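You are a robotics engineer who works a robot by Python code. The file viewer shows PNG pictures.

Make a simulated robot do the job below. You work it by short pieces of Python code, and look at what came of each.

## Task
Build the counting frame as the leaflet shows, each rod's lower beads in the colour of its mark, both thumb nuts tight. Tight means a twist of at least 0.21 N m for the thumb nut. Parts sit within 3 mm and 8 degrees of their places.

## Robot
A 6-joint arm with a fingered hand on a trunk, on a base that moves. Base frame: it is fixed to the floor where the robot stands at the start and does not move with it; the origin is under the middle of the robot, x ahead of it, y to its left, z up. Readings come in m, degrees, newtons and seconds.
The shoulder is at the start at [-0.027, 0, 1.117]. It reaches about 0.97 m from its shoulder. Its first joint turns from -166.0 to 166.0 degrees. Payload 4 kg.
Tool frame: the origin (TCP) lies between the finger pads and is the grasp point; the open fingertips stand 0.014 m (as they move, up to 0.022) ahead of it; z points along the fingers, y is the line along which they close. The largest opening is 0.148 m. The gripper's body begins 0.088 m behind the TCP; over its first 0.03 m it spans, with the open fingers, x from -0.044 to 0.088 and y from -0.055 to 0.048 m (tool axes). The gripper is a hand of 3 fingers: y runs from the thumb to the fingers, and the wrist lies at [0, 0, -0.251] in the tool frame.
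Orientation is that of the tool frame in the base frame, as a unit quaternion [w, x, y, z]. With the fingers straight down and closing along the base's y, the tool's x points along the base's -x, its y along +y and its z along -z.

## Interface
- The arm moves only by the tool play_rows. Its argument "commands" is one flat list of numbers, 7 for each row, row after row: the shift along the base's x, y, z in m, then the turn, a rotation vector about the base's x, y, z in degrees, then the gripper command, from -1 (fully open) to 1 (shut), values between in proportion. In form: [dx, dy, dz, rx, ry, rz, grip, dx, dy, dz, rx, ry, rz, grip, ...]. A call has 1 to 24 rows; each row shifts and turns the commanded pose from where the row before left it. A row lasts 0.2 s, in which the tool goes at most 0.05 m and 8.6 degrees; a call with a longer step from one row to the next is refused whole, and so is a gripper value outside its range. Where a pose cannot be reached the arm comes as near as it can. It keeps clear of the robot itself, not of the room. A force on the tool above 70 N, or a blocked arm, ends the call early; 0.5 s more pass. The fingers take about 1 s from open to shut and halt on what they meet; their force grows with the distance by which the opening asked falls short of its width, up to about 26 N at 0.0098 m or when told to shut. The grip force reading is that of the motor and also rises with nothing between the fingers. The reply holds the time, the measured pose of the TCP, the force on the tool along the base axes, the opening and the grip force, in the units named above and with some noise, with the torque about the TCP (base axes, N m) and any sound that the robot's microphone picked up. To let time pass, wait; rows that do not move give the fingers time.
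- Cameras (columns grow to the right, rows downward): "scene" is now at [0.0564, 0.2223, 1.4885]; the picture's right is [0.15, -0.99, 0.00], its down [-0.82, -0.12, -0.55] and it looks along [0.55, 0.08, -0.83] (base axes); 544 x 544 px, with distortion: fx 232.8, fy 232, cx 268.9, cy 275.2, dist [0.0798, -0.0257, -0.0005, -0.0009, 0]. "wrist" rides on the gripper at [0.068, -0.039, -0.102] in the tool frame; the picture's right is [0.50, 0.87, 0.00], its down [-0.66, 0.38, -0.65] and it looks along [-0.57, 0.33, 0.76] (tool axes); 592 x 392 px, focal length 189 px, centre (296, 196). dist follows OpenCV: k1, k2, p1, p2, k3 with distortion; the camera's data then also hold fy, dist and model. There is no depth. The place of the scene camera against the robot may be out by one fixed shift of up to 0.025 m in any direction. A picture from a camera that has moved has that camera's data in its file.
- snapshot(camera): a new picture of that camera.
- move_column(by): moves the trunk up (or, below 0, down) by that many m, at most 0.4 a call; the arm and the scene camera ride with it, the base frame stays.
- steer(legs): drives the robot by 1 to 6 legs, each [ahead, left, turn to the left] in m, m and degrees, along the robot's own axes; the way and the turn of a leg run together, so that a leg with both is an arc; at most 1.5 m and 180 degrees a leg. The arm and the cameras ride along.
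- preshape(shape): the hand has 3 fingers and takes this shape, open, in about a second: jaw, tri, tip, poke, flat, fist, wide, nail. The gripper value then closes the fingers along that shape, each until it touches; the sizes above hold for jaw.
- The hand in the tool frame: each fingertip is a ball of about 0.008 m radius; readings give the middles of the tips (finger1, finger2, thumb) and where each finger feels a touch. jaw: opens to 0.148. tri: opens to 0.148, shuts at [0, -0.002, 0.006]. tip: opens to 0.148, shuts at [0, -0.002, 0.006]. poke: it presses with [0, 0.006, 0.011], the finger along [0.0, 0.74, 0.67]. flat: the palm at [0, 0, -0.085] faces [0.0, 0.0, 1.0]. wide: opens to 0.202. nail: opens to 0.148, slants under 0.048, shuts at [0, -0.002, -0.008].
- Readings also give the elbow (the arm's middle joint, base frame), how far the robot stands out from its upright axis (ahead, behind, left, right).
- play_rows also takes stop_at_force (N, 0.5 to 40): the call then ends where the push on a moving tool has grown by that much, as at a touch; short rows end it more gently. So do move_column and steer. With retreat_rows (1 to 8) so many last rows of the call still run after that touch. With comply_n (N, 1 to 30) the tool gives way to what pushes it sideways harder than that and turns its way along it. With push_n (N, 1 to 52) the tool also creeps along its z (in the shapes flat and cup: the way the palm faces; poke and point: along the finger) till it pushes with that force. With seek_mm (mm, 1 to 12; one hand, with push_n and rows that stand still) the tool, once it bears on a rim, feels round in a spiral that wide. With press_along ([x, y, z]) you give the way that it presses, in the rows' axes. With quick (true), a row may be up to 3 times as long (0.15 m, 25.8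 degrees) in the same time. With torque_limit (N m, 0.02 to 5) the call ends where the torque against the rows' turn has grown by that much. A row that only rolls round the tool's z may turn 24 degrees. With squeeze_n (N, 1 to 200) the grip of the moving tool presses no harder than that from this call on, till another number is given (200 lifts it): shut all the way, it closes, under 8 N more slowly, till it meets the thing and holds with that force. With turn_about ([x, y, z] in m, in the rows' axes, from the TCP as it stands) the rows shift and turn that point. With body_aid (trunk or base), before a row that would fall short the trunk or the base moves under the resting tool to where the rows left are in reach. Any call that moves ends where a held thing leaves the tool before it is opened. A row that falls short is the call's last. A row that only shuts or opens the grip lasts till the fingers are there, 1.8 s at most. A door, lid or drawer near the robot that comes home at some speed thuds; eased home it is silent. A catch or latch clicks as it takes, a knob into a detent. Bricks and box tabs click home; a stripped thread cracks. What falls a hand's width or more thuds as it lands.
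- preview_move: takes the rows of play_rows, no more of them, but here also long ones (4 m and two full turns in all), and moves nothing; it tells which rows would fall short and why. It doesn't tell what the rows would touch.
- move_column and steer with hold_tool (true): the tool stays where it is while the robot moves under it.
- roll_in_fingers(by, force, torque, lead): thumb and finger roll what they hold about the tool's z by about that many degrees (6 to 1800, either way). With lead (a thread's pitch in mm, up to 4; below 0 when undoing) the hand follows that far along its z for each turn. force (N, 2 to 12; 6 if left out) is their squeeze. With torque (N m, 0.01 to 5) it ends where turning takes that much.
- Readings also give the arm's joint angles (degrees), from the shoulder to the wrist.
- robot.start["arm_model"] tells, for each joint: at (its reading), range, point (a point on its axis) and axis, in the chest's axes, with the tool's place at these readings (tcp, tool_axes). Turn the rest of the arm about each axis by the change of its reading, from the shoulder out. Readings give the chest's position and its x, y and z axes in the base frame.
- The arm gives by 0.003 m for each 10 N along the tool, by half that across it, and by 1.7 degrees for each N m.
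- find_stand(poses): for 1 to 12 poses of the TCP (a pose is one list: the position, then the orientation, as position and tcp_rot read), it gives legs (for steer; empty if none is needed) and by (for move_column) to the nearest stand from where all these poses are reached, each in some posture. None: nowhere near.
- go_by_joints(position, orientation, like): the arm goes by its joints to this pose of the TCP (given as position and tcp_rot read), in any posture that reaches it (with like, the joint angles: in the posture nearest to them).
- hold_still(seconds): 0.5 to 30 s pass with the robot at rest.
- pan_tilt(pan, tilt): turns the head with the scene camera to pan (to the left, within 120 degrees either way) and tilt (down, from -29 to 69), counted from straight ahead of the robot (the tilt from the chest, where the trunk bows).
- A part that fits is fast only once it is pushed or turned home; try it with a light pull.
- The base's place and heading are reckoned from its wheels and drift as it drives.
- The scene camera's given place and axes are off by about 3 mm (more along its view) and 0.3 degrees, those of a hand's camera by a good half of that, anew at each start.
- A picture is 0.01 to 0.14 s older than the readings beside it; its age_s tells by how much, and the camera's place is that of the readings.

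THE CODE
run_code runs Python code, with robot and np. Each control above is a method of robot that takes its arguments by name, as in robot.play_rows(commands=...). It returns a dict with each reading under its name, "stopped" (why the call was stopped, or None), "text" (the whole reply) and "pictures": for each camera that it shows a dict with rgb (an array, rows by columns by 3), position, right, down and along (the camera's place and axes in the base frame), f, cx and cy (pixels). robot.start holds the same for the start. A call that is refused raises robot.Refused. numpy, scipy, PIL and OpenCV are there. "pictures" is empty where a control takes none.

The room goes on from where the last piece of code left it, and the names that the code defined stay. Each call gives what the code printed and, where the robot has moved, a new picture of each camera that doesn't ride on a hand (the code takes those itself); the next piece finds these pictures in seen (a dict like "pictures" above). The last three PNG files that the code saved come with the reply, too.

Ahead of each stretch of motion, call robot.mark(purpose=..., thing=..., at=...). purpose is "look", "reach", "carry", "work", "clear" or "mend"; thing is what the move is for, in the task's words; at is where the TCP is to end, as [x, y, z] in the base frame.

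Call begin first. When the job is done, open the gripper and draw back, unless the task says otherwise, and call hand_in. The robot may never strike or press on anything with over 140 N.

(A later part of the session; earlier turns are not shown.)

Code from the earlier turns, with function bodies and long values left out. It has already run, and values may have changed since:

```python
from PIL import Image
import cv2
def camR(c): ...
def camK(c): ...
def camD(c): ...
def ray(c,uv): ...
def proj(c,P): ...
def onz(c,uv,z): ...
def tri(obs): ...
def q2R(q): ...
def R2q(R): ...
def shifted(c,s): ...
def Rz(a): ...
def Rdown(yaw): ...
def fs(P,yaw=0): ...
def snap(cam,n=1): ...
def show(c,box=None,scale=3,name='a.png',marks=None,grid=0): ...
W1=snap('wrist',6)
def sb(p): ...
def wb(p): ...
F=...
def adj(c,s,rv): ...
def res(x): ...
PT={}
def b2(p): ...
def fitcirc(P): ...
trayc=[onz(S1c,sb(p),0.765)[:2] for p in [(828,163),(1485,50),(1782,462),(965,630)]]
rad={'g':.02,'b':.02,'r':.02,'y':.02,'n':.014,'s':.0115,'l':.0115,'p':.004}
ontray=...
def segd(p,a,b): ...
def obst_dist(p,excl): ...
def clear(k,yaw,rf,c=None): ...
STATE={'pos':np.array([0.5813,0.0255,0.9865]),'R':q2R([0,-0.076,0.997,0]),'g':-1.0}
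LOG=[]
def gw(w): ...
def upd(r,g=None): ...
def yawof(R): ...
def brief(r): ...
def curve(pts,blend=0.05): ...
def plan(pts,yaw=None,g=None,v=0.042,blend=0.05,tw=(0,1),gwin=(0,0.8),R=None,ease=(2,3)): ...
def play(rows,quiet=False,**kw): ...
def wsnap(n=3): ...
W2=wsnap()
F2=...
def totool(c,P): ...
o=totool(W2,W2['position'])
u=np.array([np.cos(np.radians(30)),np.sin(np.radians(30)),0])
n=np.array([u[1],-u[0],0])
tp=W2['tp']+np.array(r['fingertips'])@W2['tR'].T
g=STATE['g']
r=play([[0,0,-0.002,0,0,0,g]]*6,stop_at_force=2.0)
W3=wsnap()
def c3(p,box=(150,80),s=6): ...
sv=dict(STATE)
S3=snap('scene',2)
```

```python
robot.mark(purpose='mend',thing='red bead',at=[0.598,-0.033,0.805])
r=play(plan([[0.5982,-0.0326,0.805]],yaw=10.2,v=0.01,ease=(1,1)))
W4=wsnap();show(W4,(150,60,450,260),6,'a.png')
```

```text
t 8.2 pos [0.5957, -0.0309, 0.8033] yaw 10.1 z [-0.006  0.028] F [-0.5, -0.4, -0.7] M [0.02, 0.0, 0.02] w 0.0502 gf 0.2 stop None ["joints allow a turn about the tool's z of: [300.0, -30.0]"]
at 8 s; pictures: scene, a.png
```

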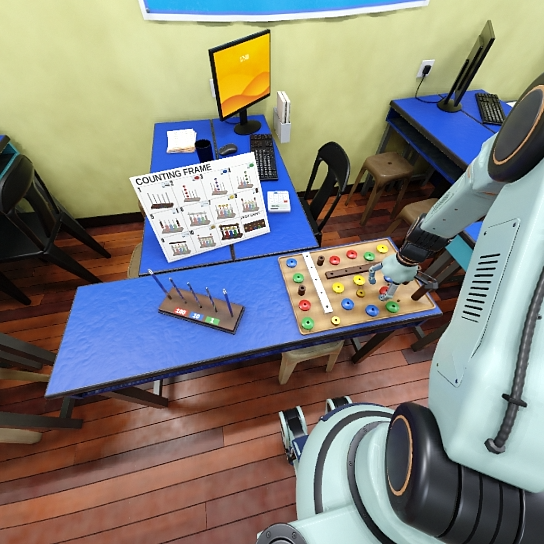

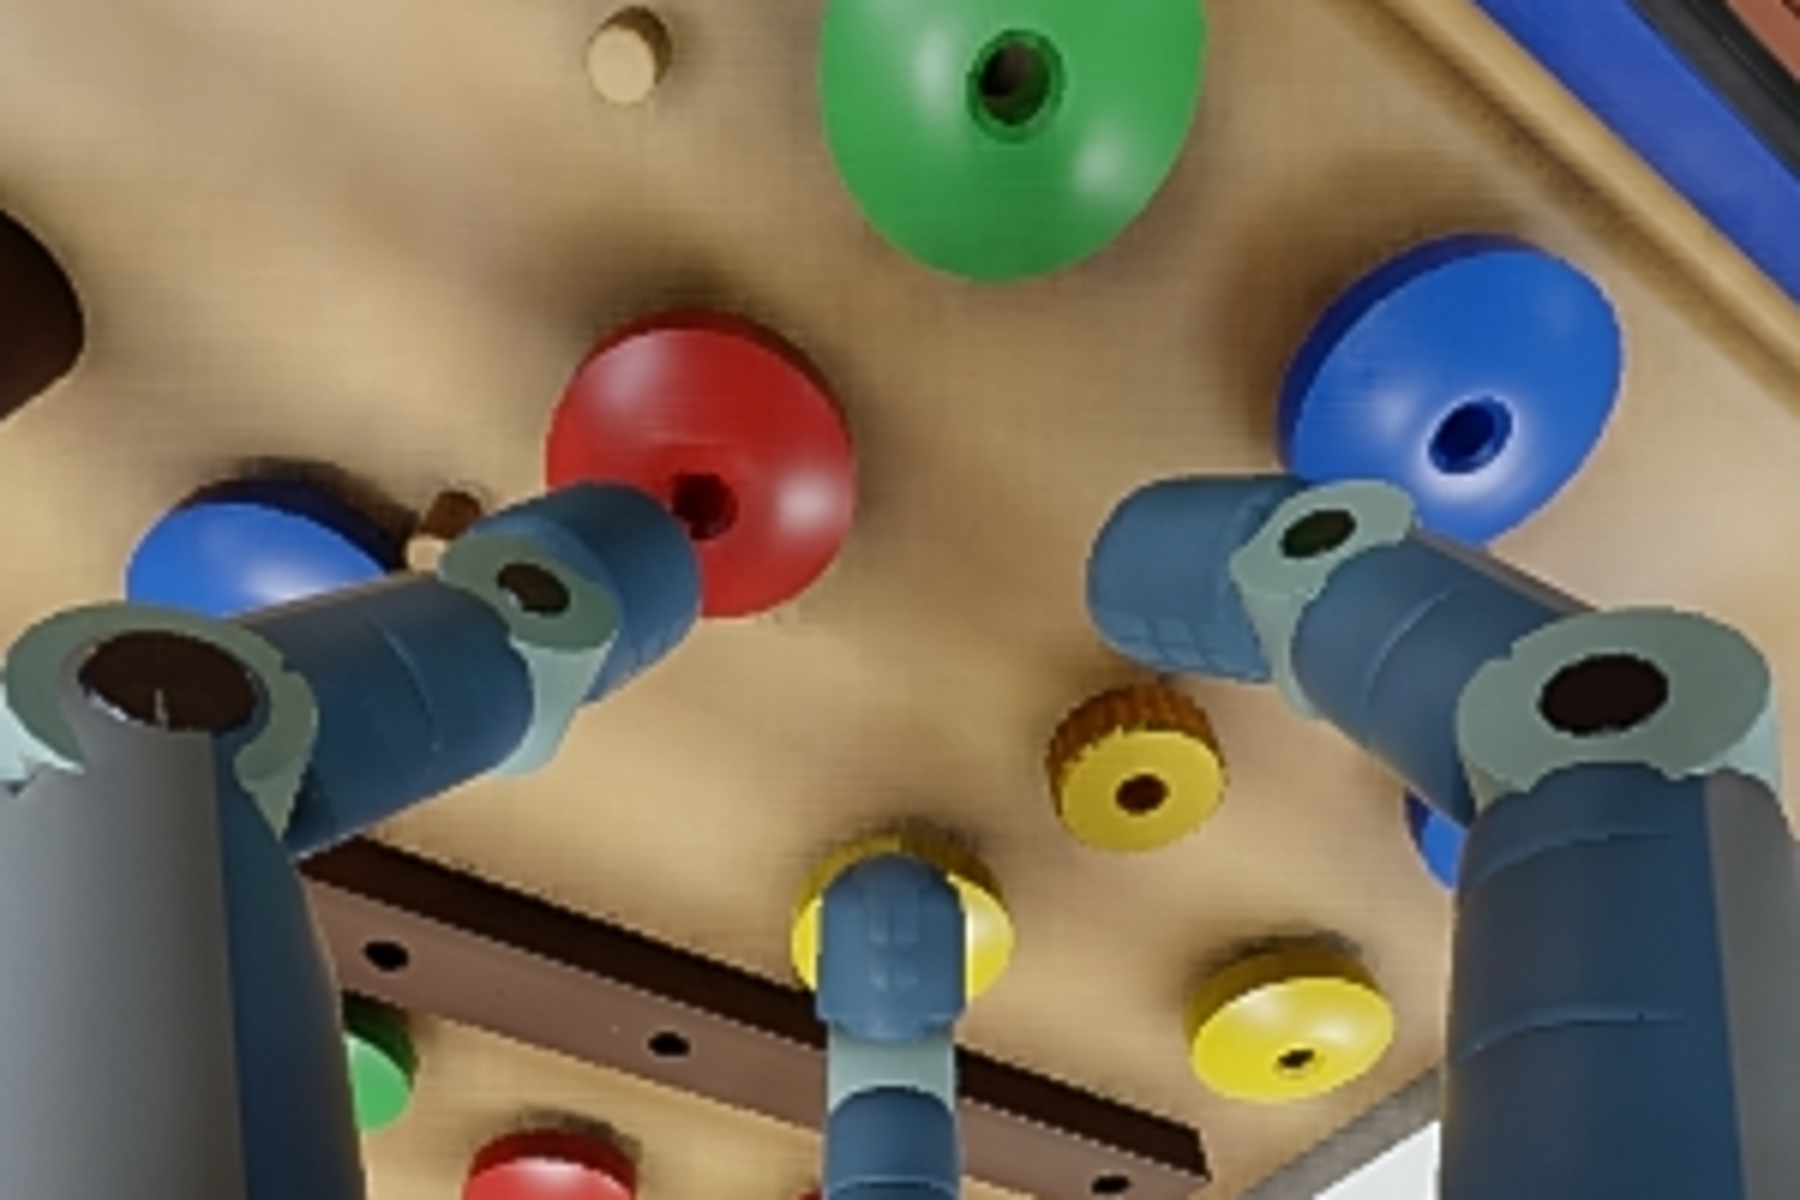

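```python
ZB=0.773
bx=(150,60)
pr=onz(W4,c3((703,506),bx),ZB);print(pr,onz(W4,c3((1141,793),bx),.7665),onz(W4,c3((1470,434),bx),ZB),onz(W4,c3((1016,85),bx),ZB), onz(W4,c3((620,66),bx),.764))
PT['rM']=pr
ZT=0.755
hgt={'g':.773,'b':.773,'r':.773,'y':.773,'n':.767,'s':.790,'l':.843,'p':.765}
def hand_pts(r):
    # spheres (x,y,z,radius) of the hand in the tool frame for tip radius r
    S=[]
    prof=[(r,0.006,.008),(r+0.017,-0.0115,.0098),(0.0605+(r-0.035)*0.25,-0.044,.012),(0.035,-0.09,.013)]
    for a in (-90,30,150):
        u=np.array([np.cos(np.radians(a)),np.sin(np.radians(a))])
        for i in range(3):
            for t in np.linspace(0,1,6):
                q=(1-t)*np.array(prof[i])+t*np.array(prof[i+1]); S.append([*(u*q[0]),q[1],q[2]])
    S.append([.068,-.039,-.108,.024]); S.append([.088,-.05,-.125,.024]); S.append([0,0,-.12,.04])
    return np.array(S)
def cyl_d(P,c,R,top):
    dr=np.linalg.norm(P[:,:2]-c[:2],axis=1)-R; dz=P[:,2]-top
    return np.where((dr>0)&(dz>0),np.hypot(dr,dz),np.maximum(dr,dz))
def seg_d(P,a,b,R,top):
    t=np.clip((P[:,:2]-a)@(b-a)/((b-a)@(b-a)),0,1); dr=np.linalg.norm(P[:,:2]-a-np.outer(t,b-a),axis=1)-R; dz=P[:,2]-top
    return np.where((dr>0)&(dz>0),np.hypot(dr,dz),np.maximum(dr,dz))
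def clear(k,yaw,w,z=0.7695,c=None):
    c=PT[k][:2] if c is None else c
    H=hand_pts(w/2+0.008); P=H[:,:3]@Rdown(yaw).T+np.r_[c,z]; D={}
    for n in ontray:
        if n==k: continue
        if n in 'WT':
            a,b=PT[n+'1'][:2],PT[n+'5'][:2];u=(b-a)/np.linalg.norm(b-a); d=seg_d(P,a-u*.011,b+u*.011,.013,.769)
        elif n[0] in 'gbry': d=np.minimum(cyl_d(P,PT[n],.02,.768),cyl_d(P,PT[n],.011,.773))
        else: d=cyl_d(P,PT[n],rad[n[0]],hgt[n[0]])
        D[n]=(d-H[:,3]).min()
    for i in range(4): D['rim%d'%i]=(seg_d(P,trayc[i],trayc[(i+1)%4],.004,.765)-H[:,3]).min()
    n=min(D,key=D.get); return D[n],n
def table(k,w=0.052,ys=range(-100,51,10),z=0.7695):
    print(k,' '.join('%d:%.0f(%s)'%(y,1000*clear(k,y,w,z)[0],clear(k,y,w,z)[1]) for y in ys))
table('rM')
```

```text
[ 0.5988 -0.0566  0.773 ] [0.5982 0.0284 0.7665] [0.5312 0.0104 0.773 ] [ 0.5412 -0.0582  0.773 ] [ 0.5672 -0.0897  0.764 ]
rM -100:-6(gFR) -90:-8(gFR) -80:-7(gFR) -70:-8(peg2) -60:-6(peg2) -50:-2(peg1) -40:-3(peg1) -30:2(peg1) -20:8(peg1) -10:10(gFR) 0:3(gFR) 10:-3(gFR) 20:-6(gFR) 30:-8(gFR) 40:-7(gFR) 50:-8(peg2)
at 8 s; pictures: none, as the robot has not moved
```

```python
r=play(plan([[0.5997,-0.0575,0.797]],yaw=-13,g=gw(0.056),v=0.02,ease=(1,2)));print(r['fingertips'])
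W5=wsnap();show(W5,(150,60,450,260),6,'a.png',marks=proj(W5,[[0.5997,-0.0575,ZB],PT['rM']]))
```

```text
t 9.5 pos [0.5999, -0.058, 0.7969] yaw -13.1 z [-0.006 -0.003] F [-0.5, 0.4, -0.1] M [0.01, -0.01, -0.01] w 0.0544 gf 0.1 stop None ["joints allow a turn about the tool's z of: [280.0, -60.0]"]
[[0.0311, 0.0175, 0.0053], [-0.0307, 0.0184, 0.0055], [-0.0003, -0.0357, 0.0065]]
at 9 s; pictures: scene, a.png
```

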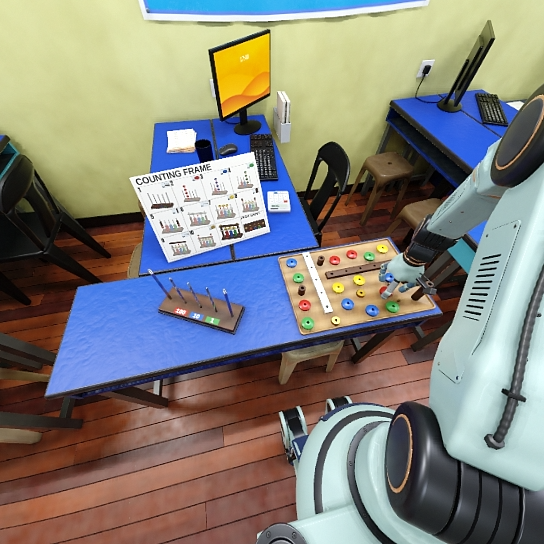

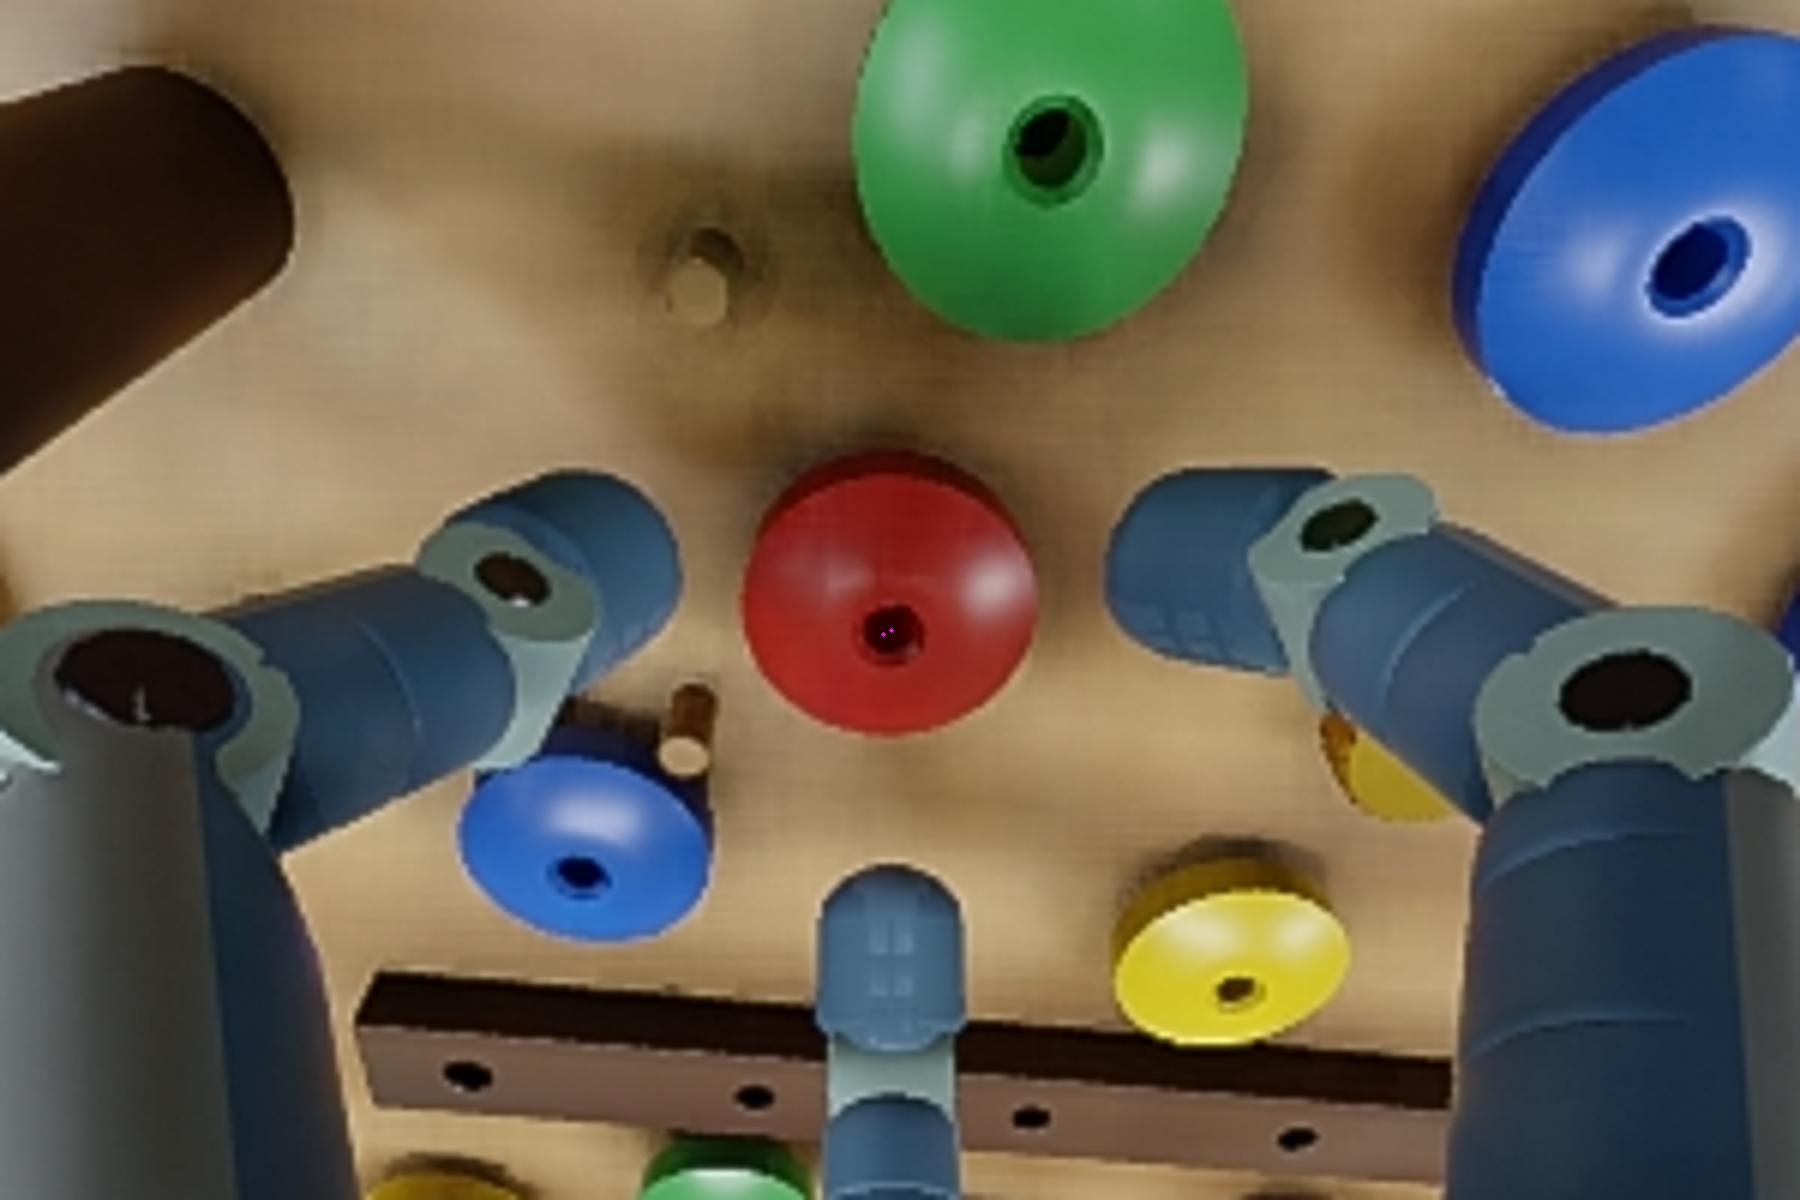

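```python
robot.mark(purpose='reach',thing='red bead',at=[0.5999,-0.058,0.769])
g=STATE['g']
r=play([[0,0,-0.005,0,0,0,g]]*4+[[0,0,-0.002,0,0,0,g]]*7,stop_at_force=2.0); print(r['fingertips'])
W6=wsnap();show(W6,(150,80,450,280),6,'a.png')
```

```text
t 11.8 pos [0.5999, -0.0568, 0.7703] yaw -13.0 z [-0.004 -0.004] F [-0.3, 1.4, 0.0] M [-0.01, 0.05, 0.03] w 0.0548 gf 0.1 stop stopped in row 9: the force on the tool changed by as much as was asked; the commanded pose now lies on the row's line, as far along as the tool got ["joints allow a turn about the tool's z of: [280.0, -60.0]", "stopped in row 9: the force on the tool changed by as much as was asked; the commanded pose now lies on the row's line, as far along as the tool got"]
[[0.0311, 0.0175, 0.0053], [-0.0307, 0.0184, 0.0055], [-0.0003, -0.0357, 0.0065]]
at 12 s; pictures: scene, a.png
```

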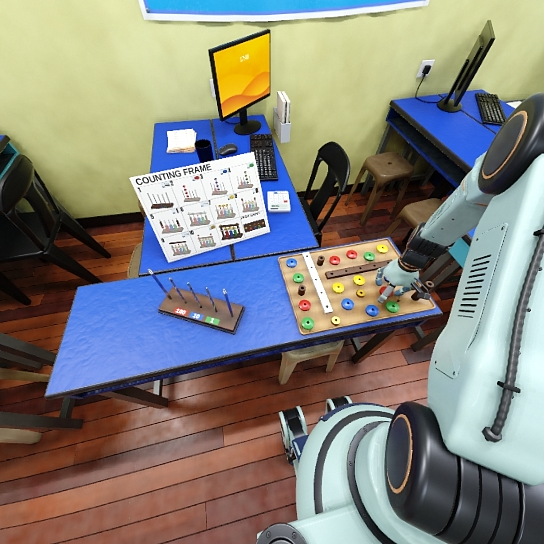

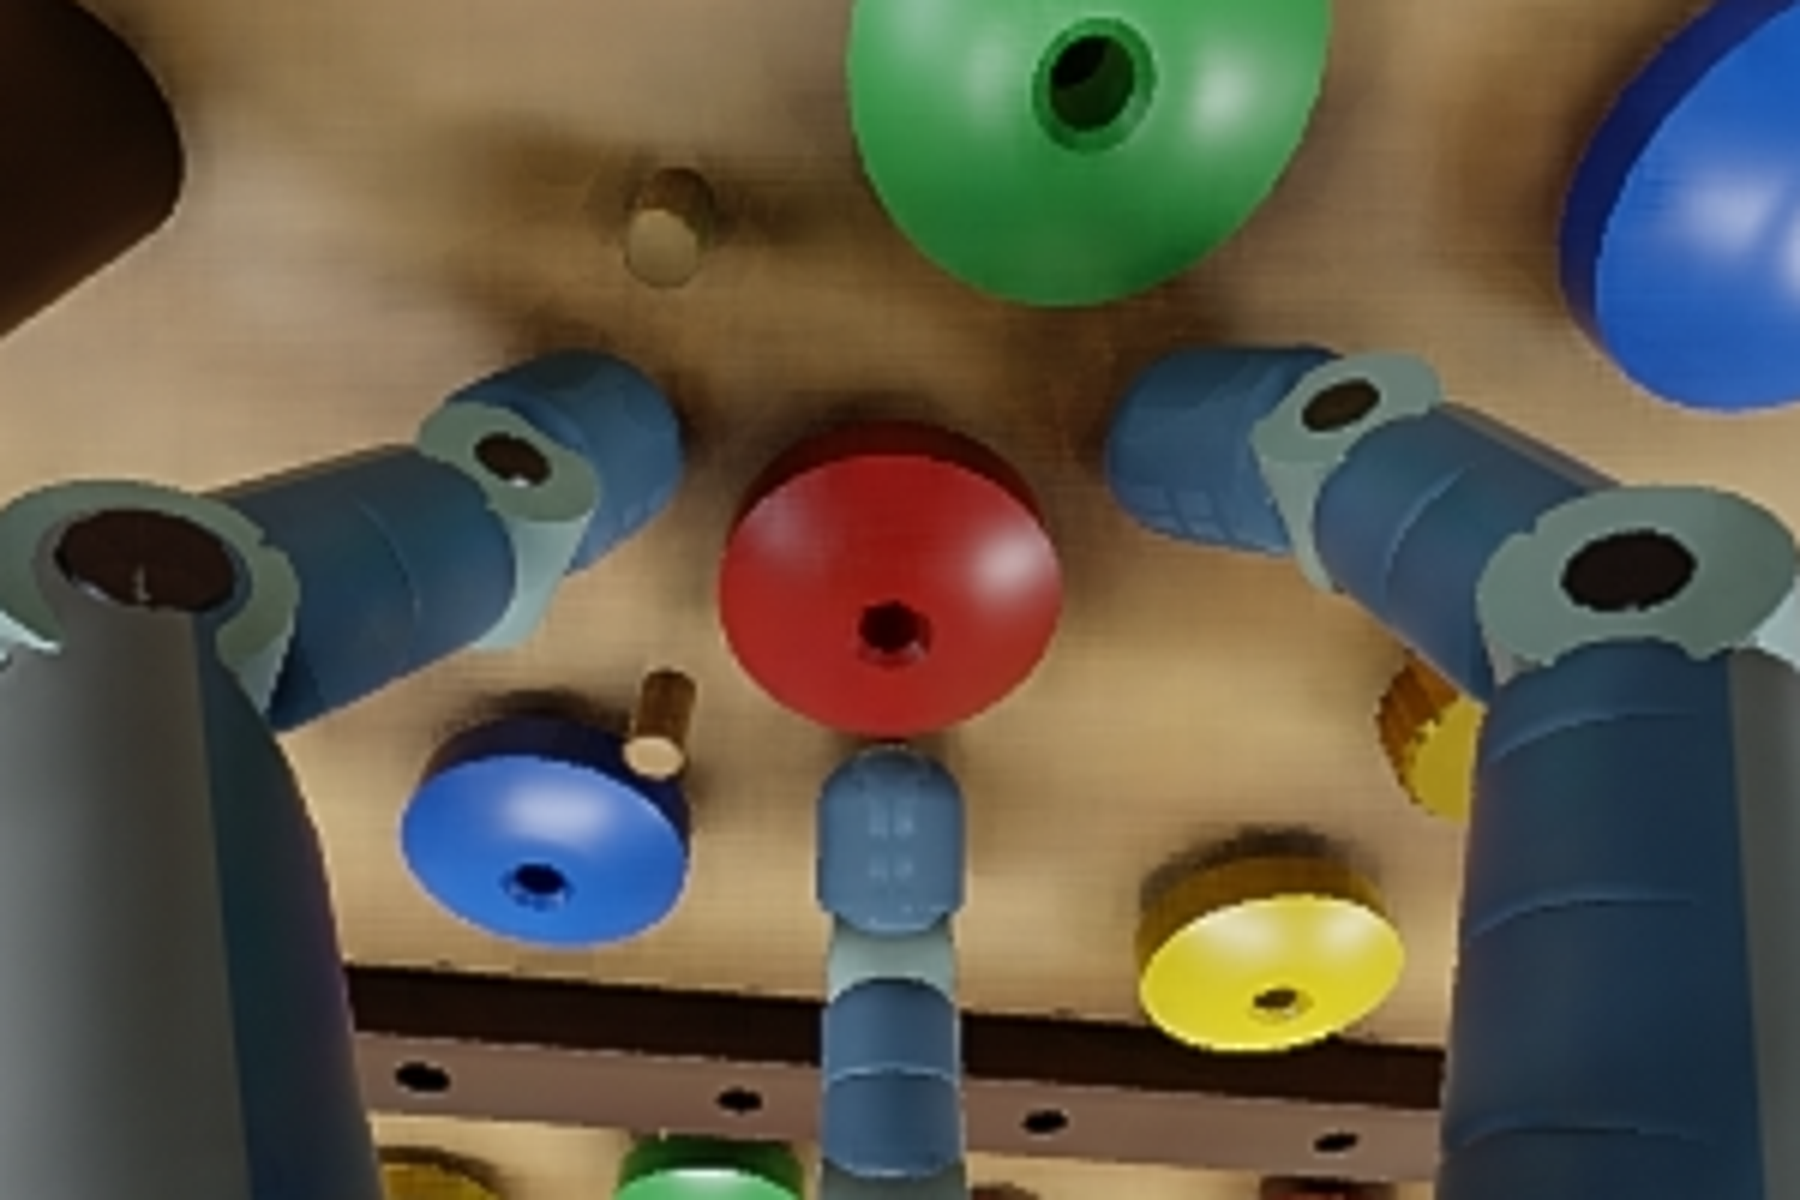

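```python
r=play([[0,0,0,0,0,0,1.0]],squeeze_n=10); print(r['fingertips'])
W7=wsnap();show(W7,(220,120,380,240),10,'a.png')
```

```text
t 13.2 pos [0.5999, -0.0568, 0.7701] yaw -13.0 z [-0.006 -0.003] F [-0.2, -0.4, -0.4] M [-0.03, 0.02, 0.02] w 0.0357 gf 9.7 stop None ['mean force: [0.23, -0.16, 0.46]', 'touch: [[0.0165, 0.0106, 0.0052], [-0.0173, 0.011, 0.006], [-0.0009, -0.0196, 0.0048]]', "joints allow a turn about the tool's z of: [280.0, -60.0]"]
[[0.0208, 0.0129, 0.0059], [-0.0214, 0.0124, 0.0041], [0.0002, -0.0254, 0.0052]]
at 13 s; pictures: scene, a.png
```

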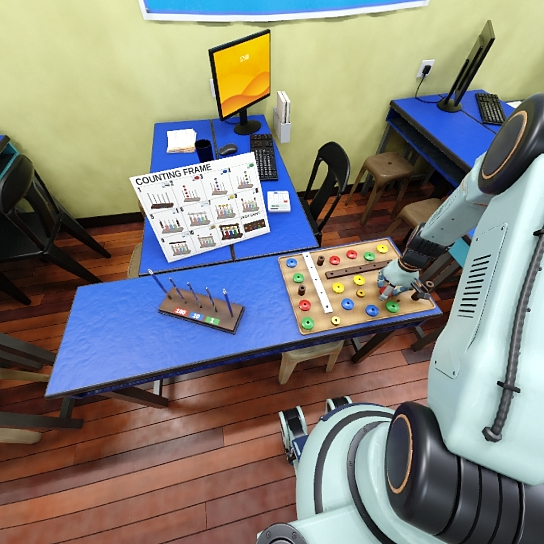

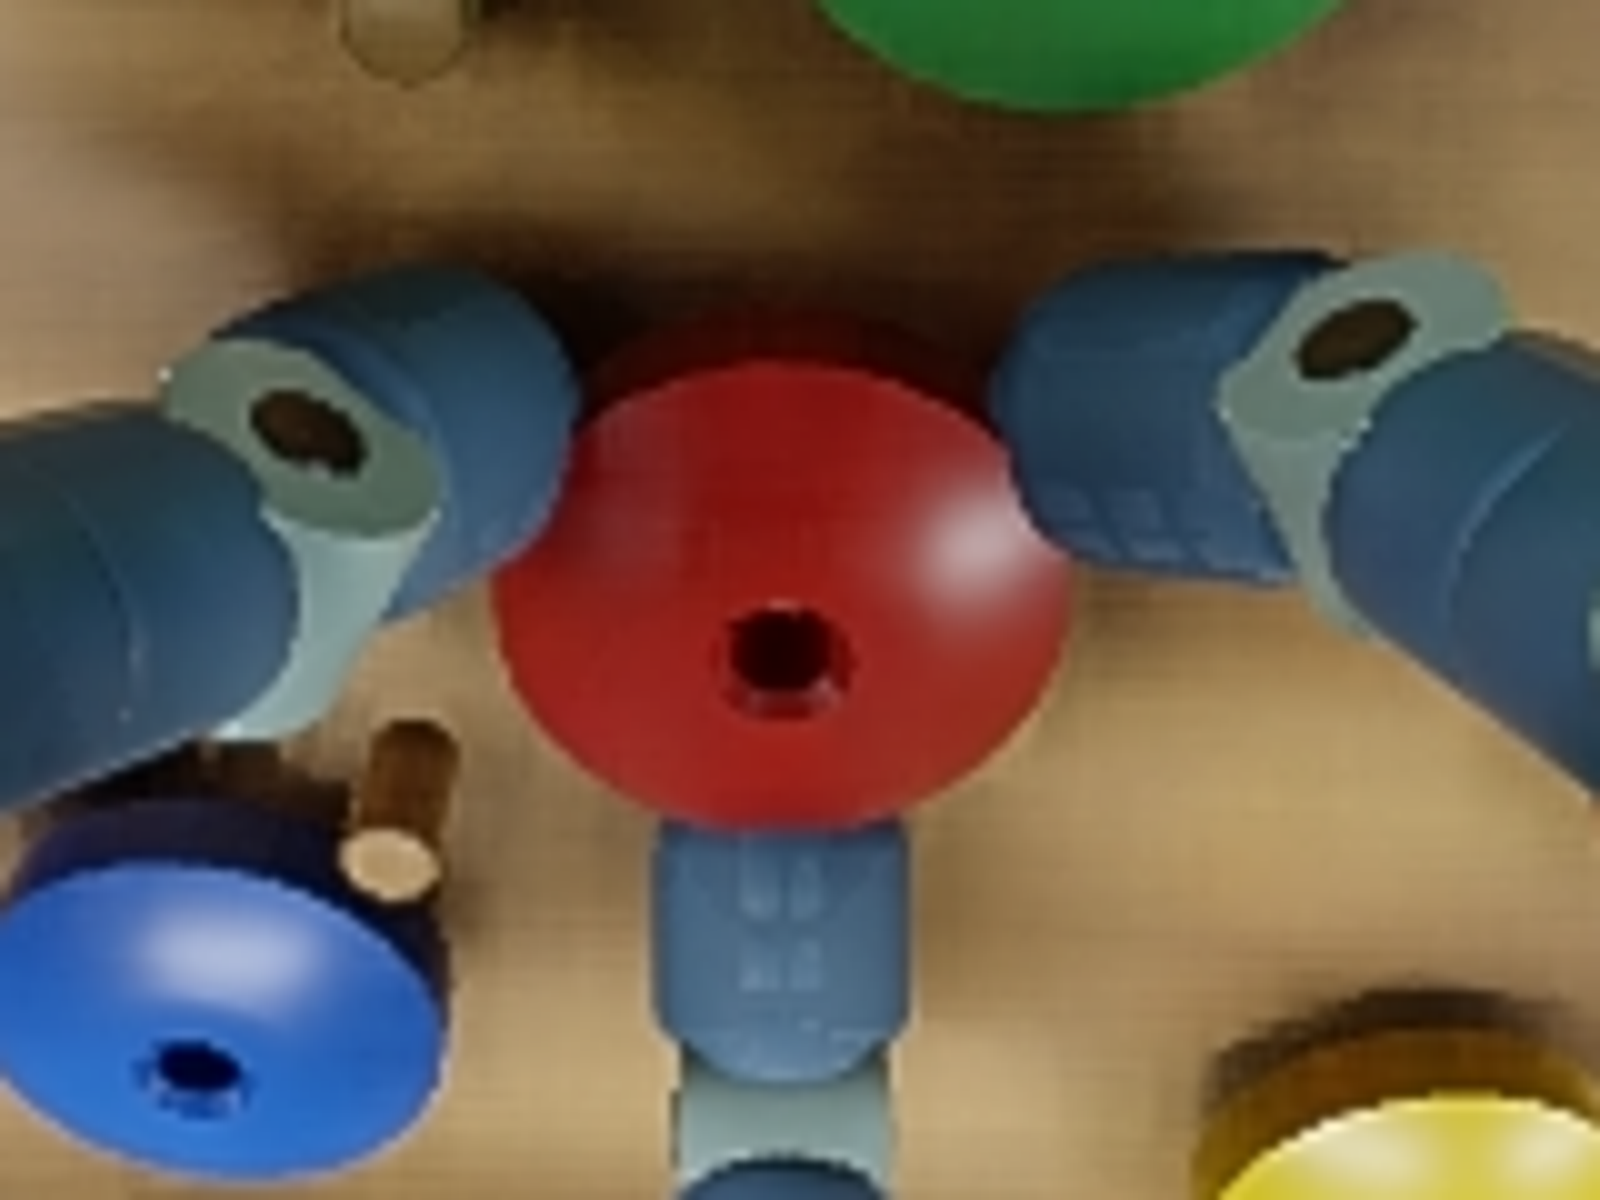

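```python
YP=-49.8
robot.mark(purpose='carry',thing='red bead',at=[0.5857,0.6124,0.862])
p=STATE['pos']
rows=plan([[p[0],p[1],0.88],[0.59,0.25,1.0],[0.587,0.53,0.997]],yaw=YP,blend=[0.07,0.15],tw=(0.2,0.95),v=0.046);print(len(rows))
r=play(rows);print(r['fingertips'])
W8=wsnap();show(W8,None,3,'a.png')
r=play(plan([[0.5857,0.6124,0.987]],yaw=YP,v=0.03,ease=(1,2)))
W9=wsnap();show(W9,None,3,'b.png')
```

```text
18
t 17.3 pos [0.5869, 0.5291, 0.9984] yaw -49.9 z [0.001 0.002] F [0.0, -0.8, 0.0] M [0.0, -0.02, 0.02] w 0.0354 gf 10.1 stop None ['touch: [[0.0159, 0.0099, 0.0063], [-0.017, 0.0101, 0.0046], [-0.0003, -0.019, 0.005]]', "joints allow a turn about the tool's z of: [160.0, -170.0]"]
[[0.0208, 0.0129, 0.0059], [-0.0214, 0.0124, 0.0041], [0.0002, -0.0254, 0.0052]]
t 18.8 pos [0.5862, 0.612, 0.9864] yaw -50.1 z [0.001 0.002] F [-0.1, -0.5, -0.2] M [0.0, 0.01, 0.02] w 0.0354 gf 9.9 stop None ['touch: [[0.0153, 0.0107, 0.0057], [-0.0172, 0.0096, 0.0044], [0.0003, -0.0192, 0.0044]]', "joints allow a turn about the tool's z of: [160.0, -180.0]"]
at 19 s; pictures: scene, a.png, b.png
```

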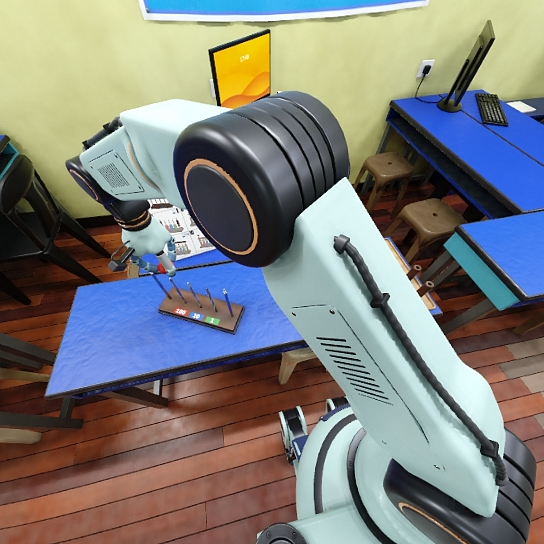

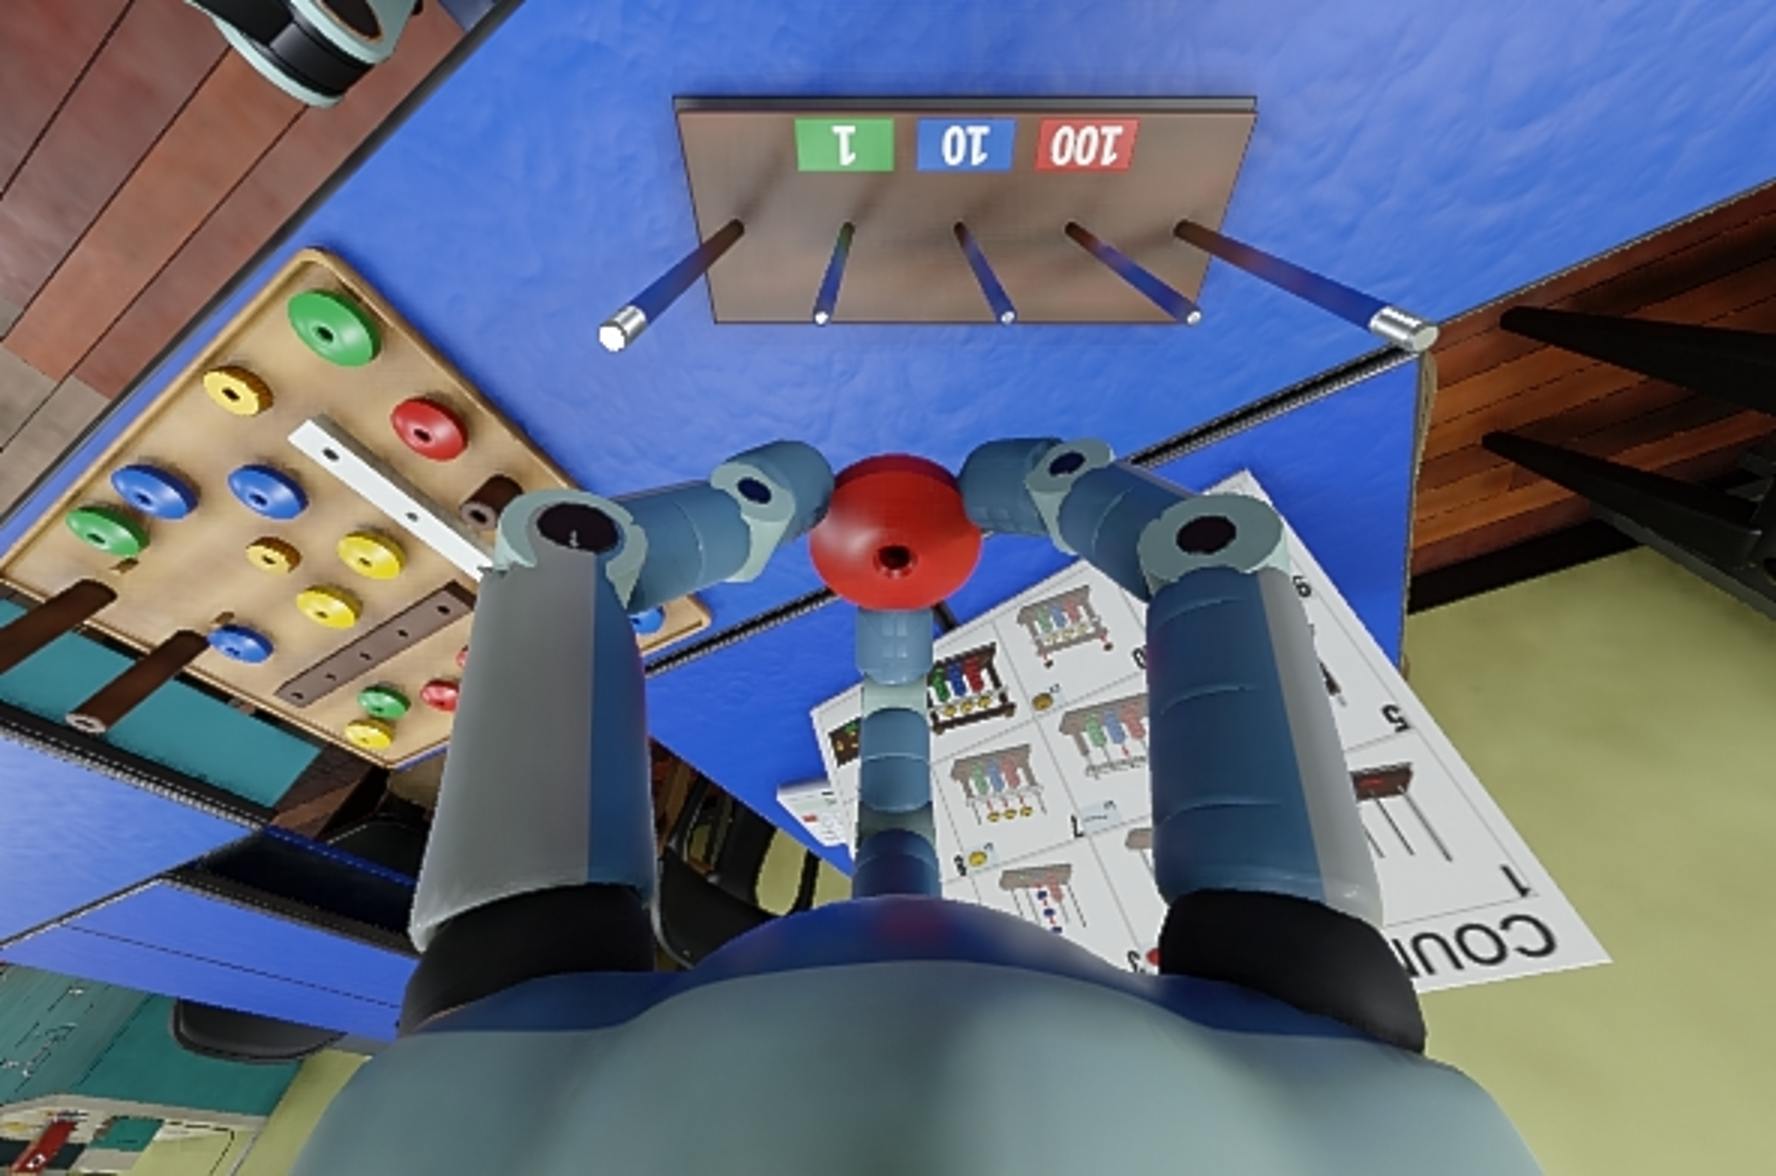

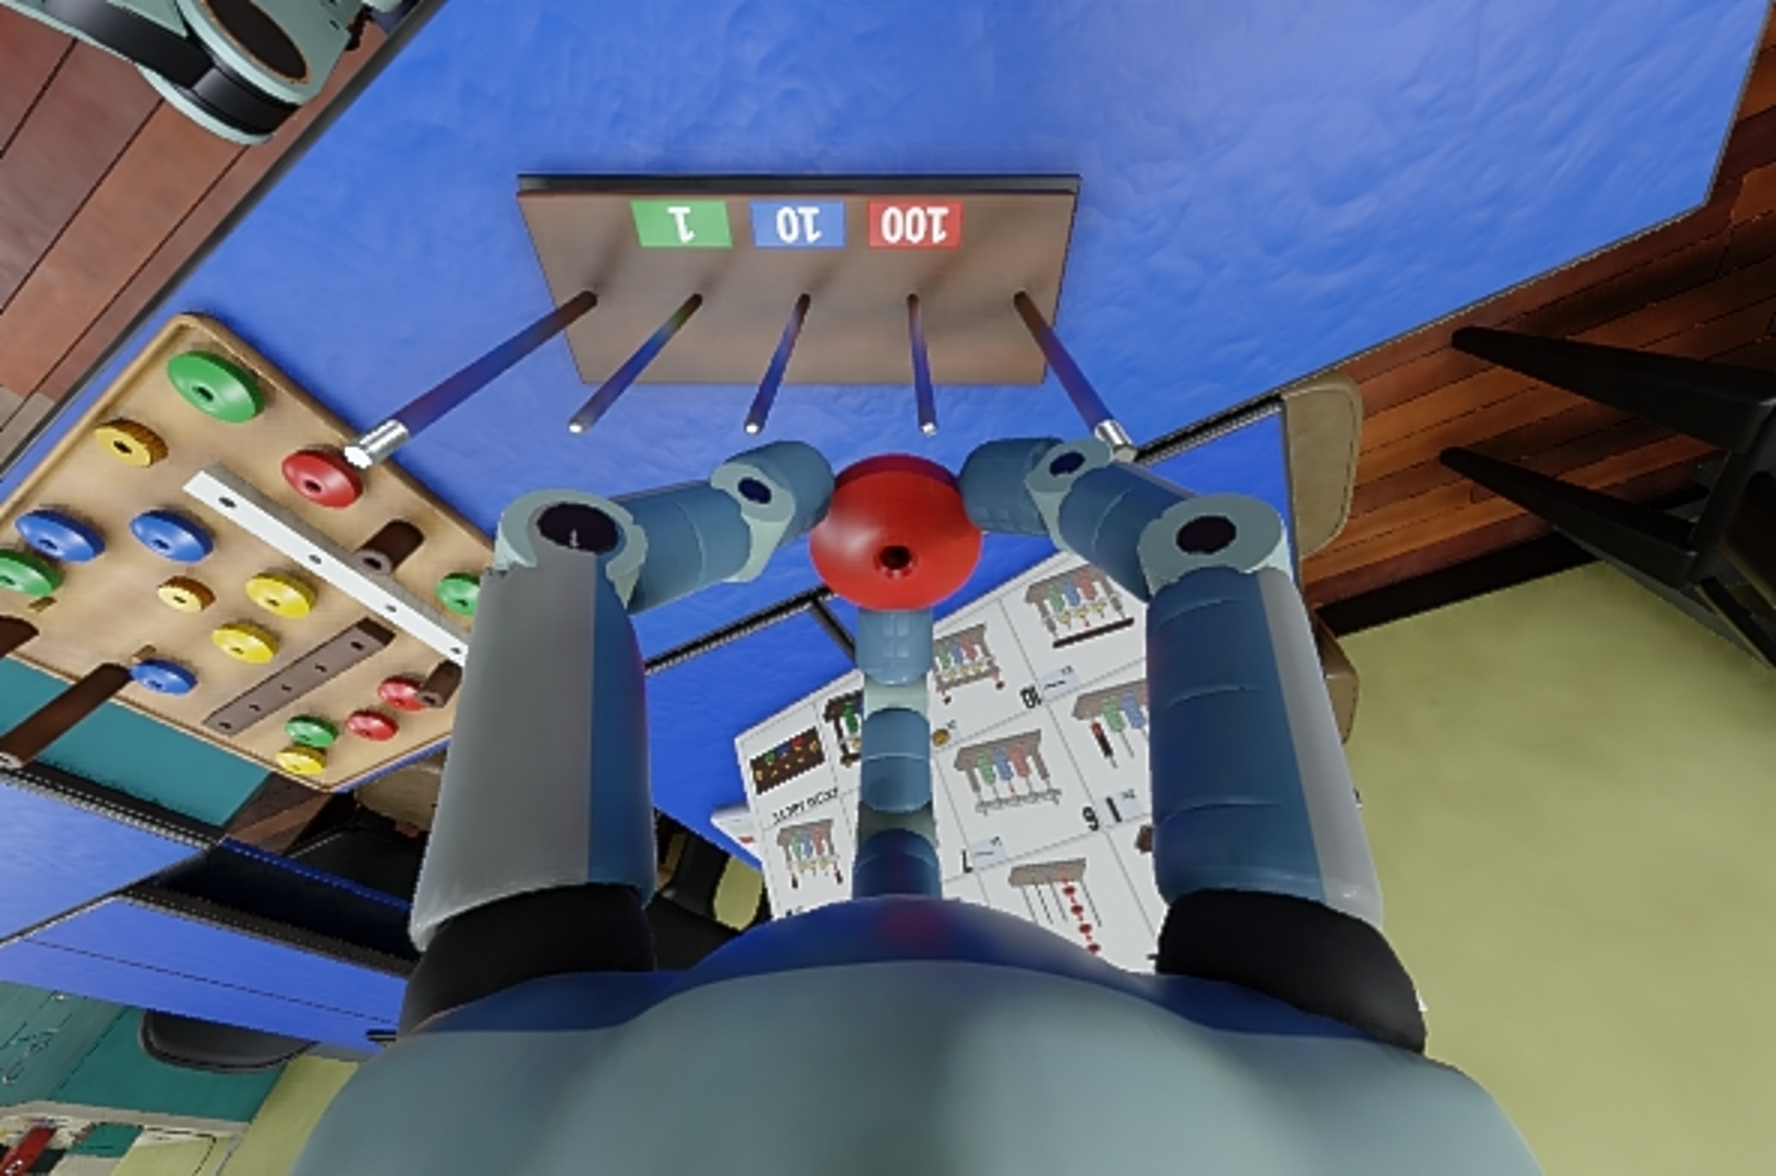

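```python
def crops(items,half=10,s=16,name='a.png',cols=5):
    # items: (cam, (u,v)) ; tiles with a cross at the given point
    tiles=[]
    for c,uv in items:
        n=2*half*s
        M=np.array([[1/s,0,uv[0]-0.5-half+0.5/s],[0,1/s,uv[1]-0.5-half+0.5/s]])
        t=cv2.warpAffine(c['rgb'],M,(n,n),flags=cv2.INTER_CUBIC|cv2.WARP_INVERSE_MAP).copy()
        m=n//2
        for k in range(-half,half+1,1):
            L=8 if k%5==0 else 4
            cv2.line(t,(m+k*s,0),(m+k*s,L),(255,255,0),1);cv2.line(t,(0,m+k*s),(L,m+k*s),(255,255,0),1)
        cv2.line(t,(m-6,m),(m+6,m),(255,0,255),1);cv2.line(t,(m,m-6),(m,m+6),(255,0,255),1)
        tiles.append(t)
    while len(tiles)%cols: tiles.append(np.zeros_like(tiles[0]))
    Image.fromarray(np.vstack([np.hstack(tiles[i:i+cols]) for i in range(0,len(tiles),cols)])).save(name)
T8=[wb(p) for p in [(1425,337),(1194,318),(1008,318),(821,318),(612,337)]]
T9=[wb(p) for p in [(1126,455),(929,430),(752,429),(576,428),(357,456)]]
B8=[wb(p) for p in [(1181,229),(1071,229),(960,229),(849,229),(738,229)]]
B9=[wb(p) for p in [(1020,298),(912,298),(804,298),(697,298),(590,298)]]
crops([(W8,p) for p in T8]+[(W9,p) for p in T9]+[(W8,p) for p in B8]+[(W9,p) for p in B9],half=8,s=20)
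for i in range(5): print(tri([(W8,T8[i]),(W9,T9[i])]),tri([(W8,B8[i]),(W9,B9[i])]))
```

```text
(array([0.6105, 0.6768, 0.9393]), [array([-0.1, -0.4]), array([0.1, 0.4])]) (array([0.6095, 0.676 , 0.7713]), [array([-0.1, -0.6]), array([0.1, 0.6])])
(array([0.5907, 0.6236, 0.9233]), [array([-0. , -0.2]), array([0.1, 0.2])]) (array([0.5898, 0.6238, 0.7749]), [array([-0.1, -0.7]), array([0.2, 0.7])])
(array([0.5714, 0.5721, 0.9242]), [array([-0.1, -0.4]), array([0.2, 0.4])]) (array([0.5708, 0.5725, 0.7764]), [array([-0.2, -0.7]), array([0.3, 0.7])])
(array([0.5527, 0.5206, 0.9236]), [array([-0.2, -0.5]), array([0.3, 0.5])]) (array([0.5523, 0.5215, 0.776 ]), [array([-0.2, -0.7]), array([0.3, 0.6])])
(array([0.5337, 0.4701, 0.9429]), [array([-0.3, -0.5]), array([0.4, 0.4])]) (array([0.5338, 0.4702, 0.7754]), [array([-0.3, -0.6]), array([0.3, 0.6])])
at 19 s; pictures: a.png
```

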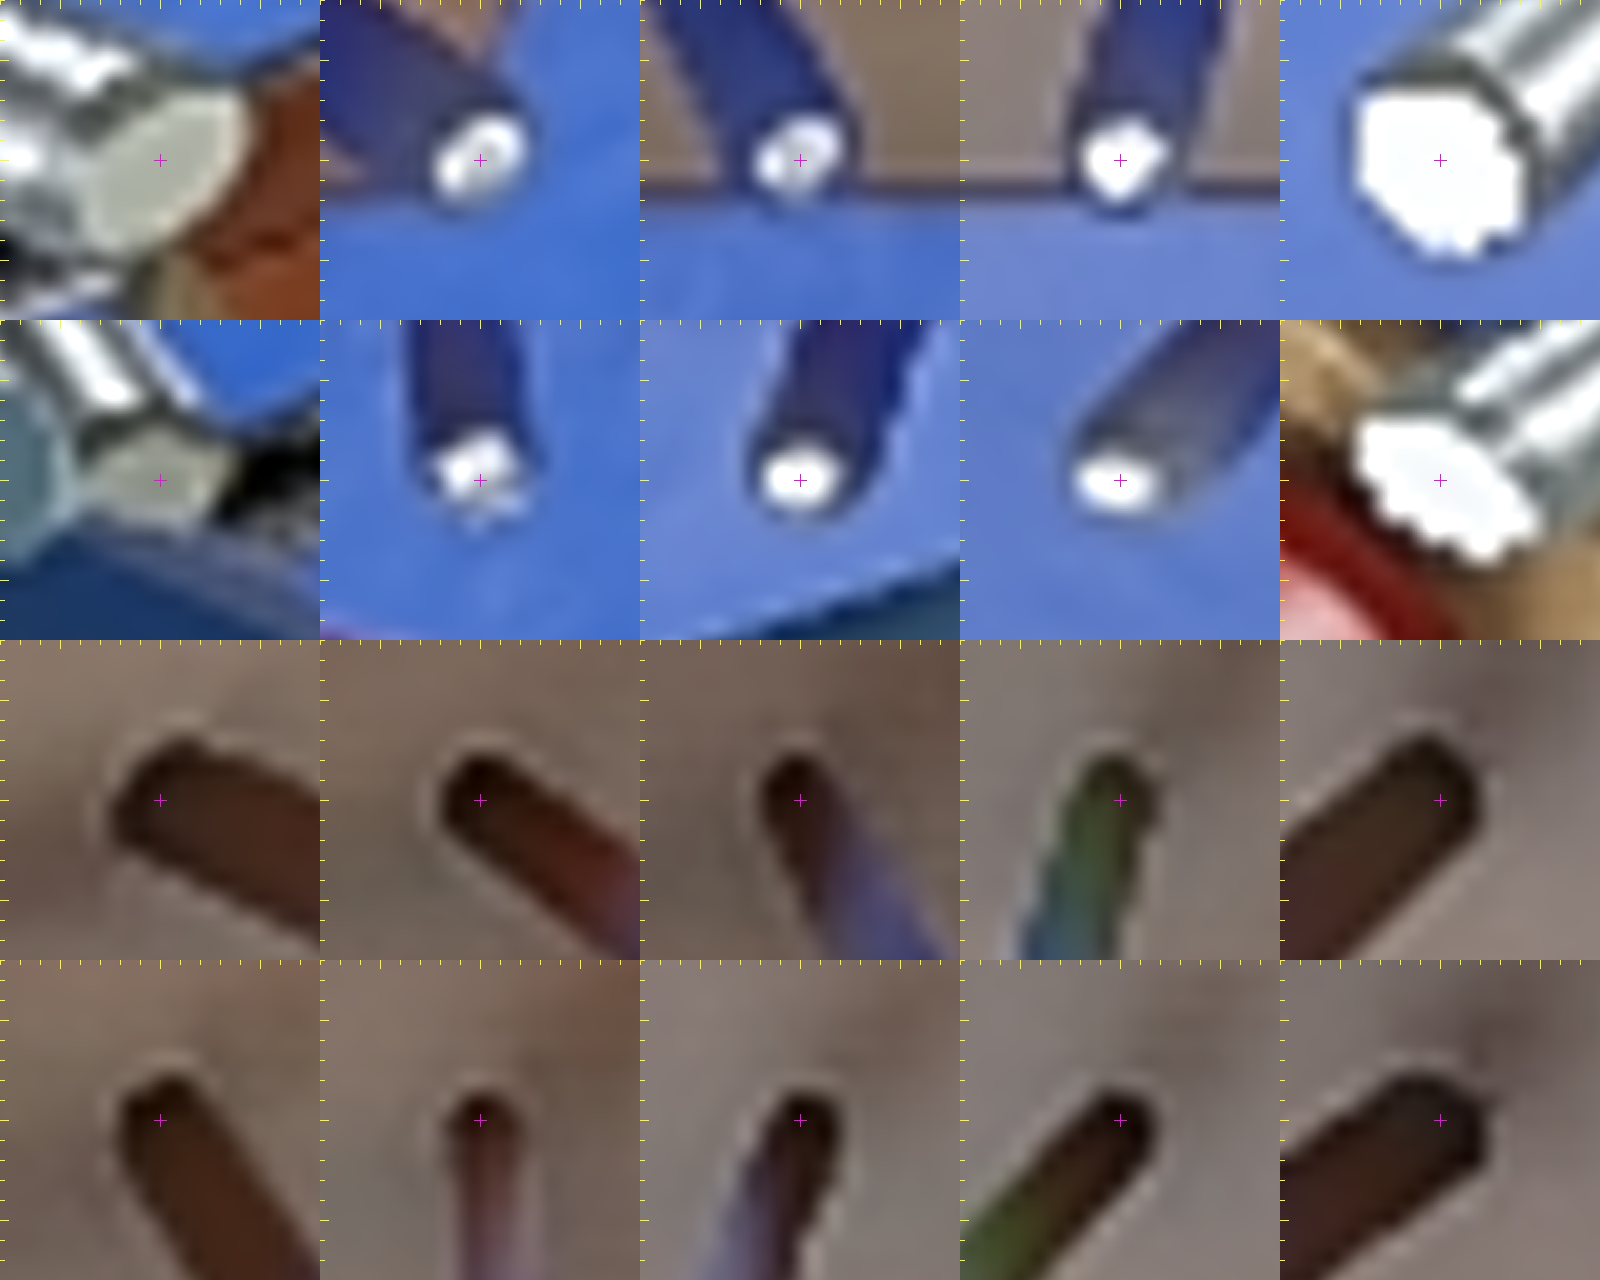

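```python
from scipy import ndimage as ndi
def darkblob(c,uv,rpx,bright=False):
    im=c['rgbf'].max(2) if not bright else 255-c['rgbf'].min(2)
    h=int(np.ceil(rpx*1.8+3)); u0,v0=int(uv[0]),int(uv[1])
    if u0-h<0 or v0-h<0 or u0+h+1>im.shape[1] or v0+h+1>im.shape[0]: return None
    t=ndi.zoom(im[v0-h:v0+h+1,u0-h:u0+h+1],4,order=1,grid_mode=True,mode='nearest')
    yy,xx=np.mgrid[:t.shape[0],:t.shape[1]]; X=u0-h+(xx+.5)/4; Y=v0-h+(yy+.5)/4
    d=np.hypot(X-uv[0],Y-uv[1]); near=d<rpx+2.5
    lo=np.percentile(t[near],2); hi=np.median(t[(d>rpx*1.3+1)&(d<h)])
    if hi-lo<25: return None
    th=lo+0.5*(hi-lo); lab,n=ndi.label(t<th)
    best=None
    for i in range(1,n+1):
        m=lab==i; cx,cy=X[m].mean(),Y[m].mean(); a=m.sum()/16
        if m[0].any() or m[-1].any() or m[:,0].any() or m[:,-1].any() or a<1.5: continue
        e=np.hypot(cx-uv[0],cy-uv[1])
        if best is None or e<best[0]: best=(e,np.array([cx,cy]),a)
    return None if best is None else best[1]
W1['tp']=np.array([0.5813,0.0255,0.9865]);W1['tR']=q2R([0,-0.076,0.997,0])
Z0={'g':.7728,'b':.7728,'r':.7728,'y':.7728,'n':.7665,'s':.790,'l':.843,'T':.768,'W':.766}
names=[k for k in PT if k[0] in Z0 and not k.startswith('rod') and k!='rM']
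P0={}
for k in names:
    P0[k]=onz(W1,wb(F[k][1]),Z0[k[0]]) if k in F else np.r_[PT[k][:2],Z0[k[0]]]
views={'W1':W1,'W2':W2,'W3':W3,'W4':W4,'W5':W5,'W6':W6,'W8':W8,'W9':W9}
for n in ('W8','W9'):
    c=views[n]; show(c,(0,70,250,270),7,n+'.png',marks=proj(c,[P0[k] for k in names]))
show(W6,None,3,'c.png',marks=proj(W6,[P0[k] for k in names]))
```

```text
at 19 s; pictures: W8.png, W9.png, c.png
```

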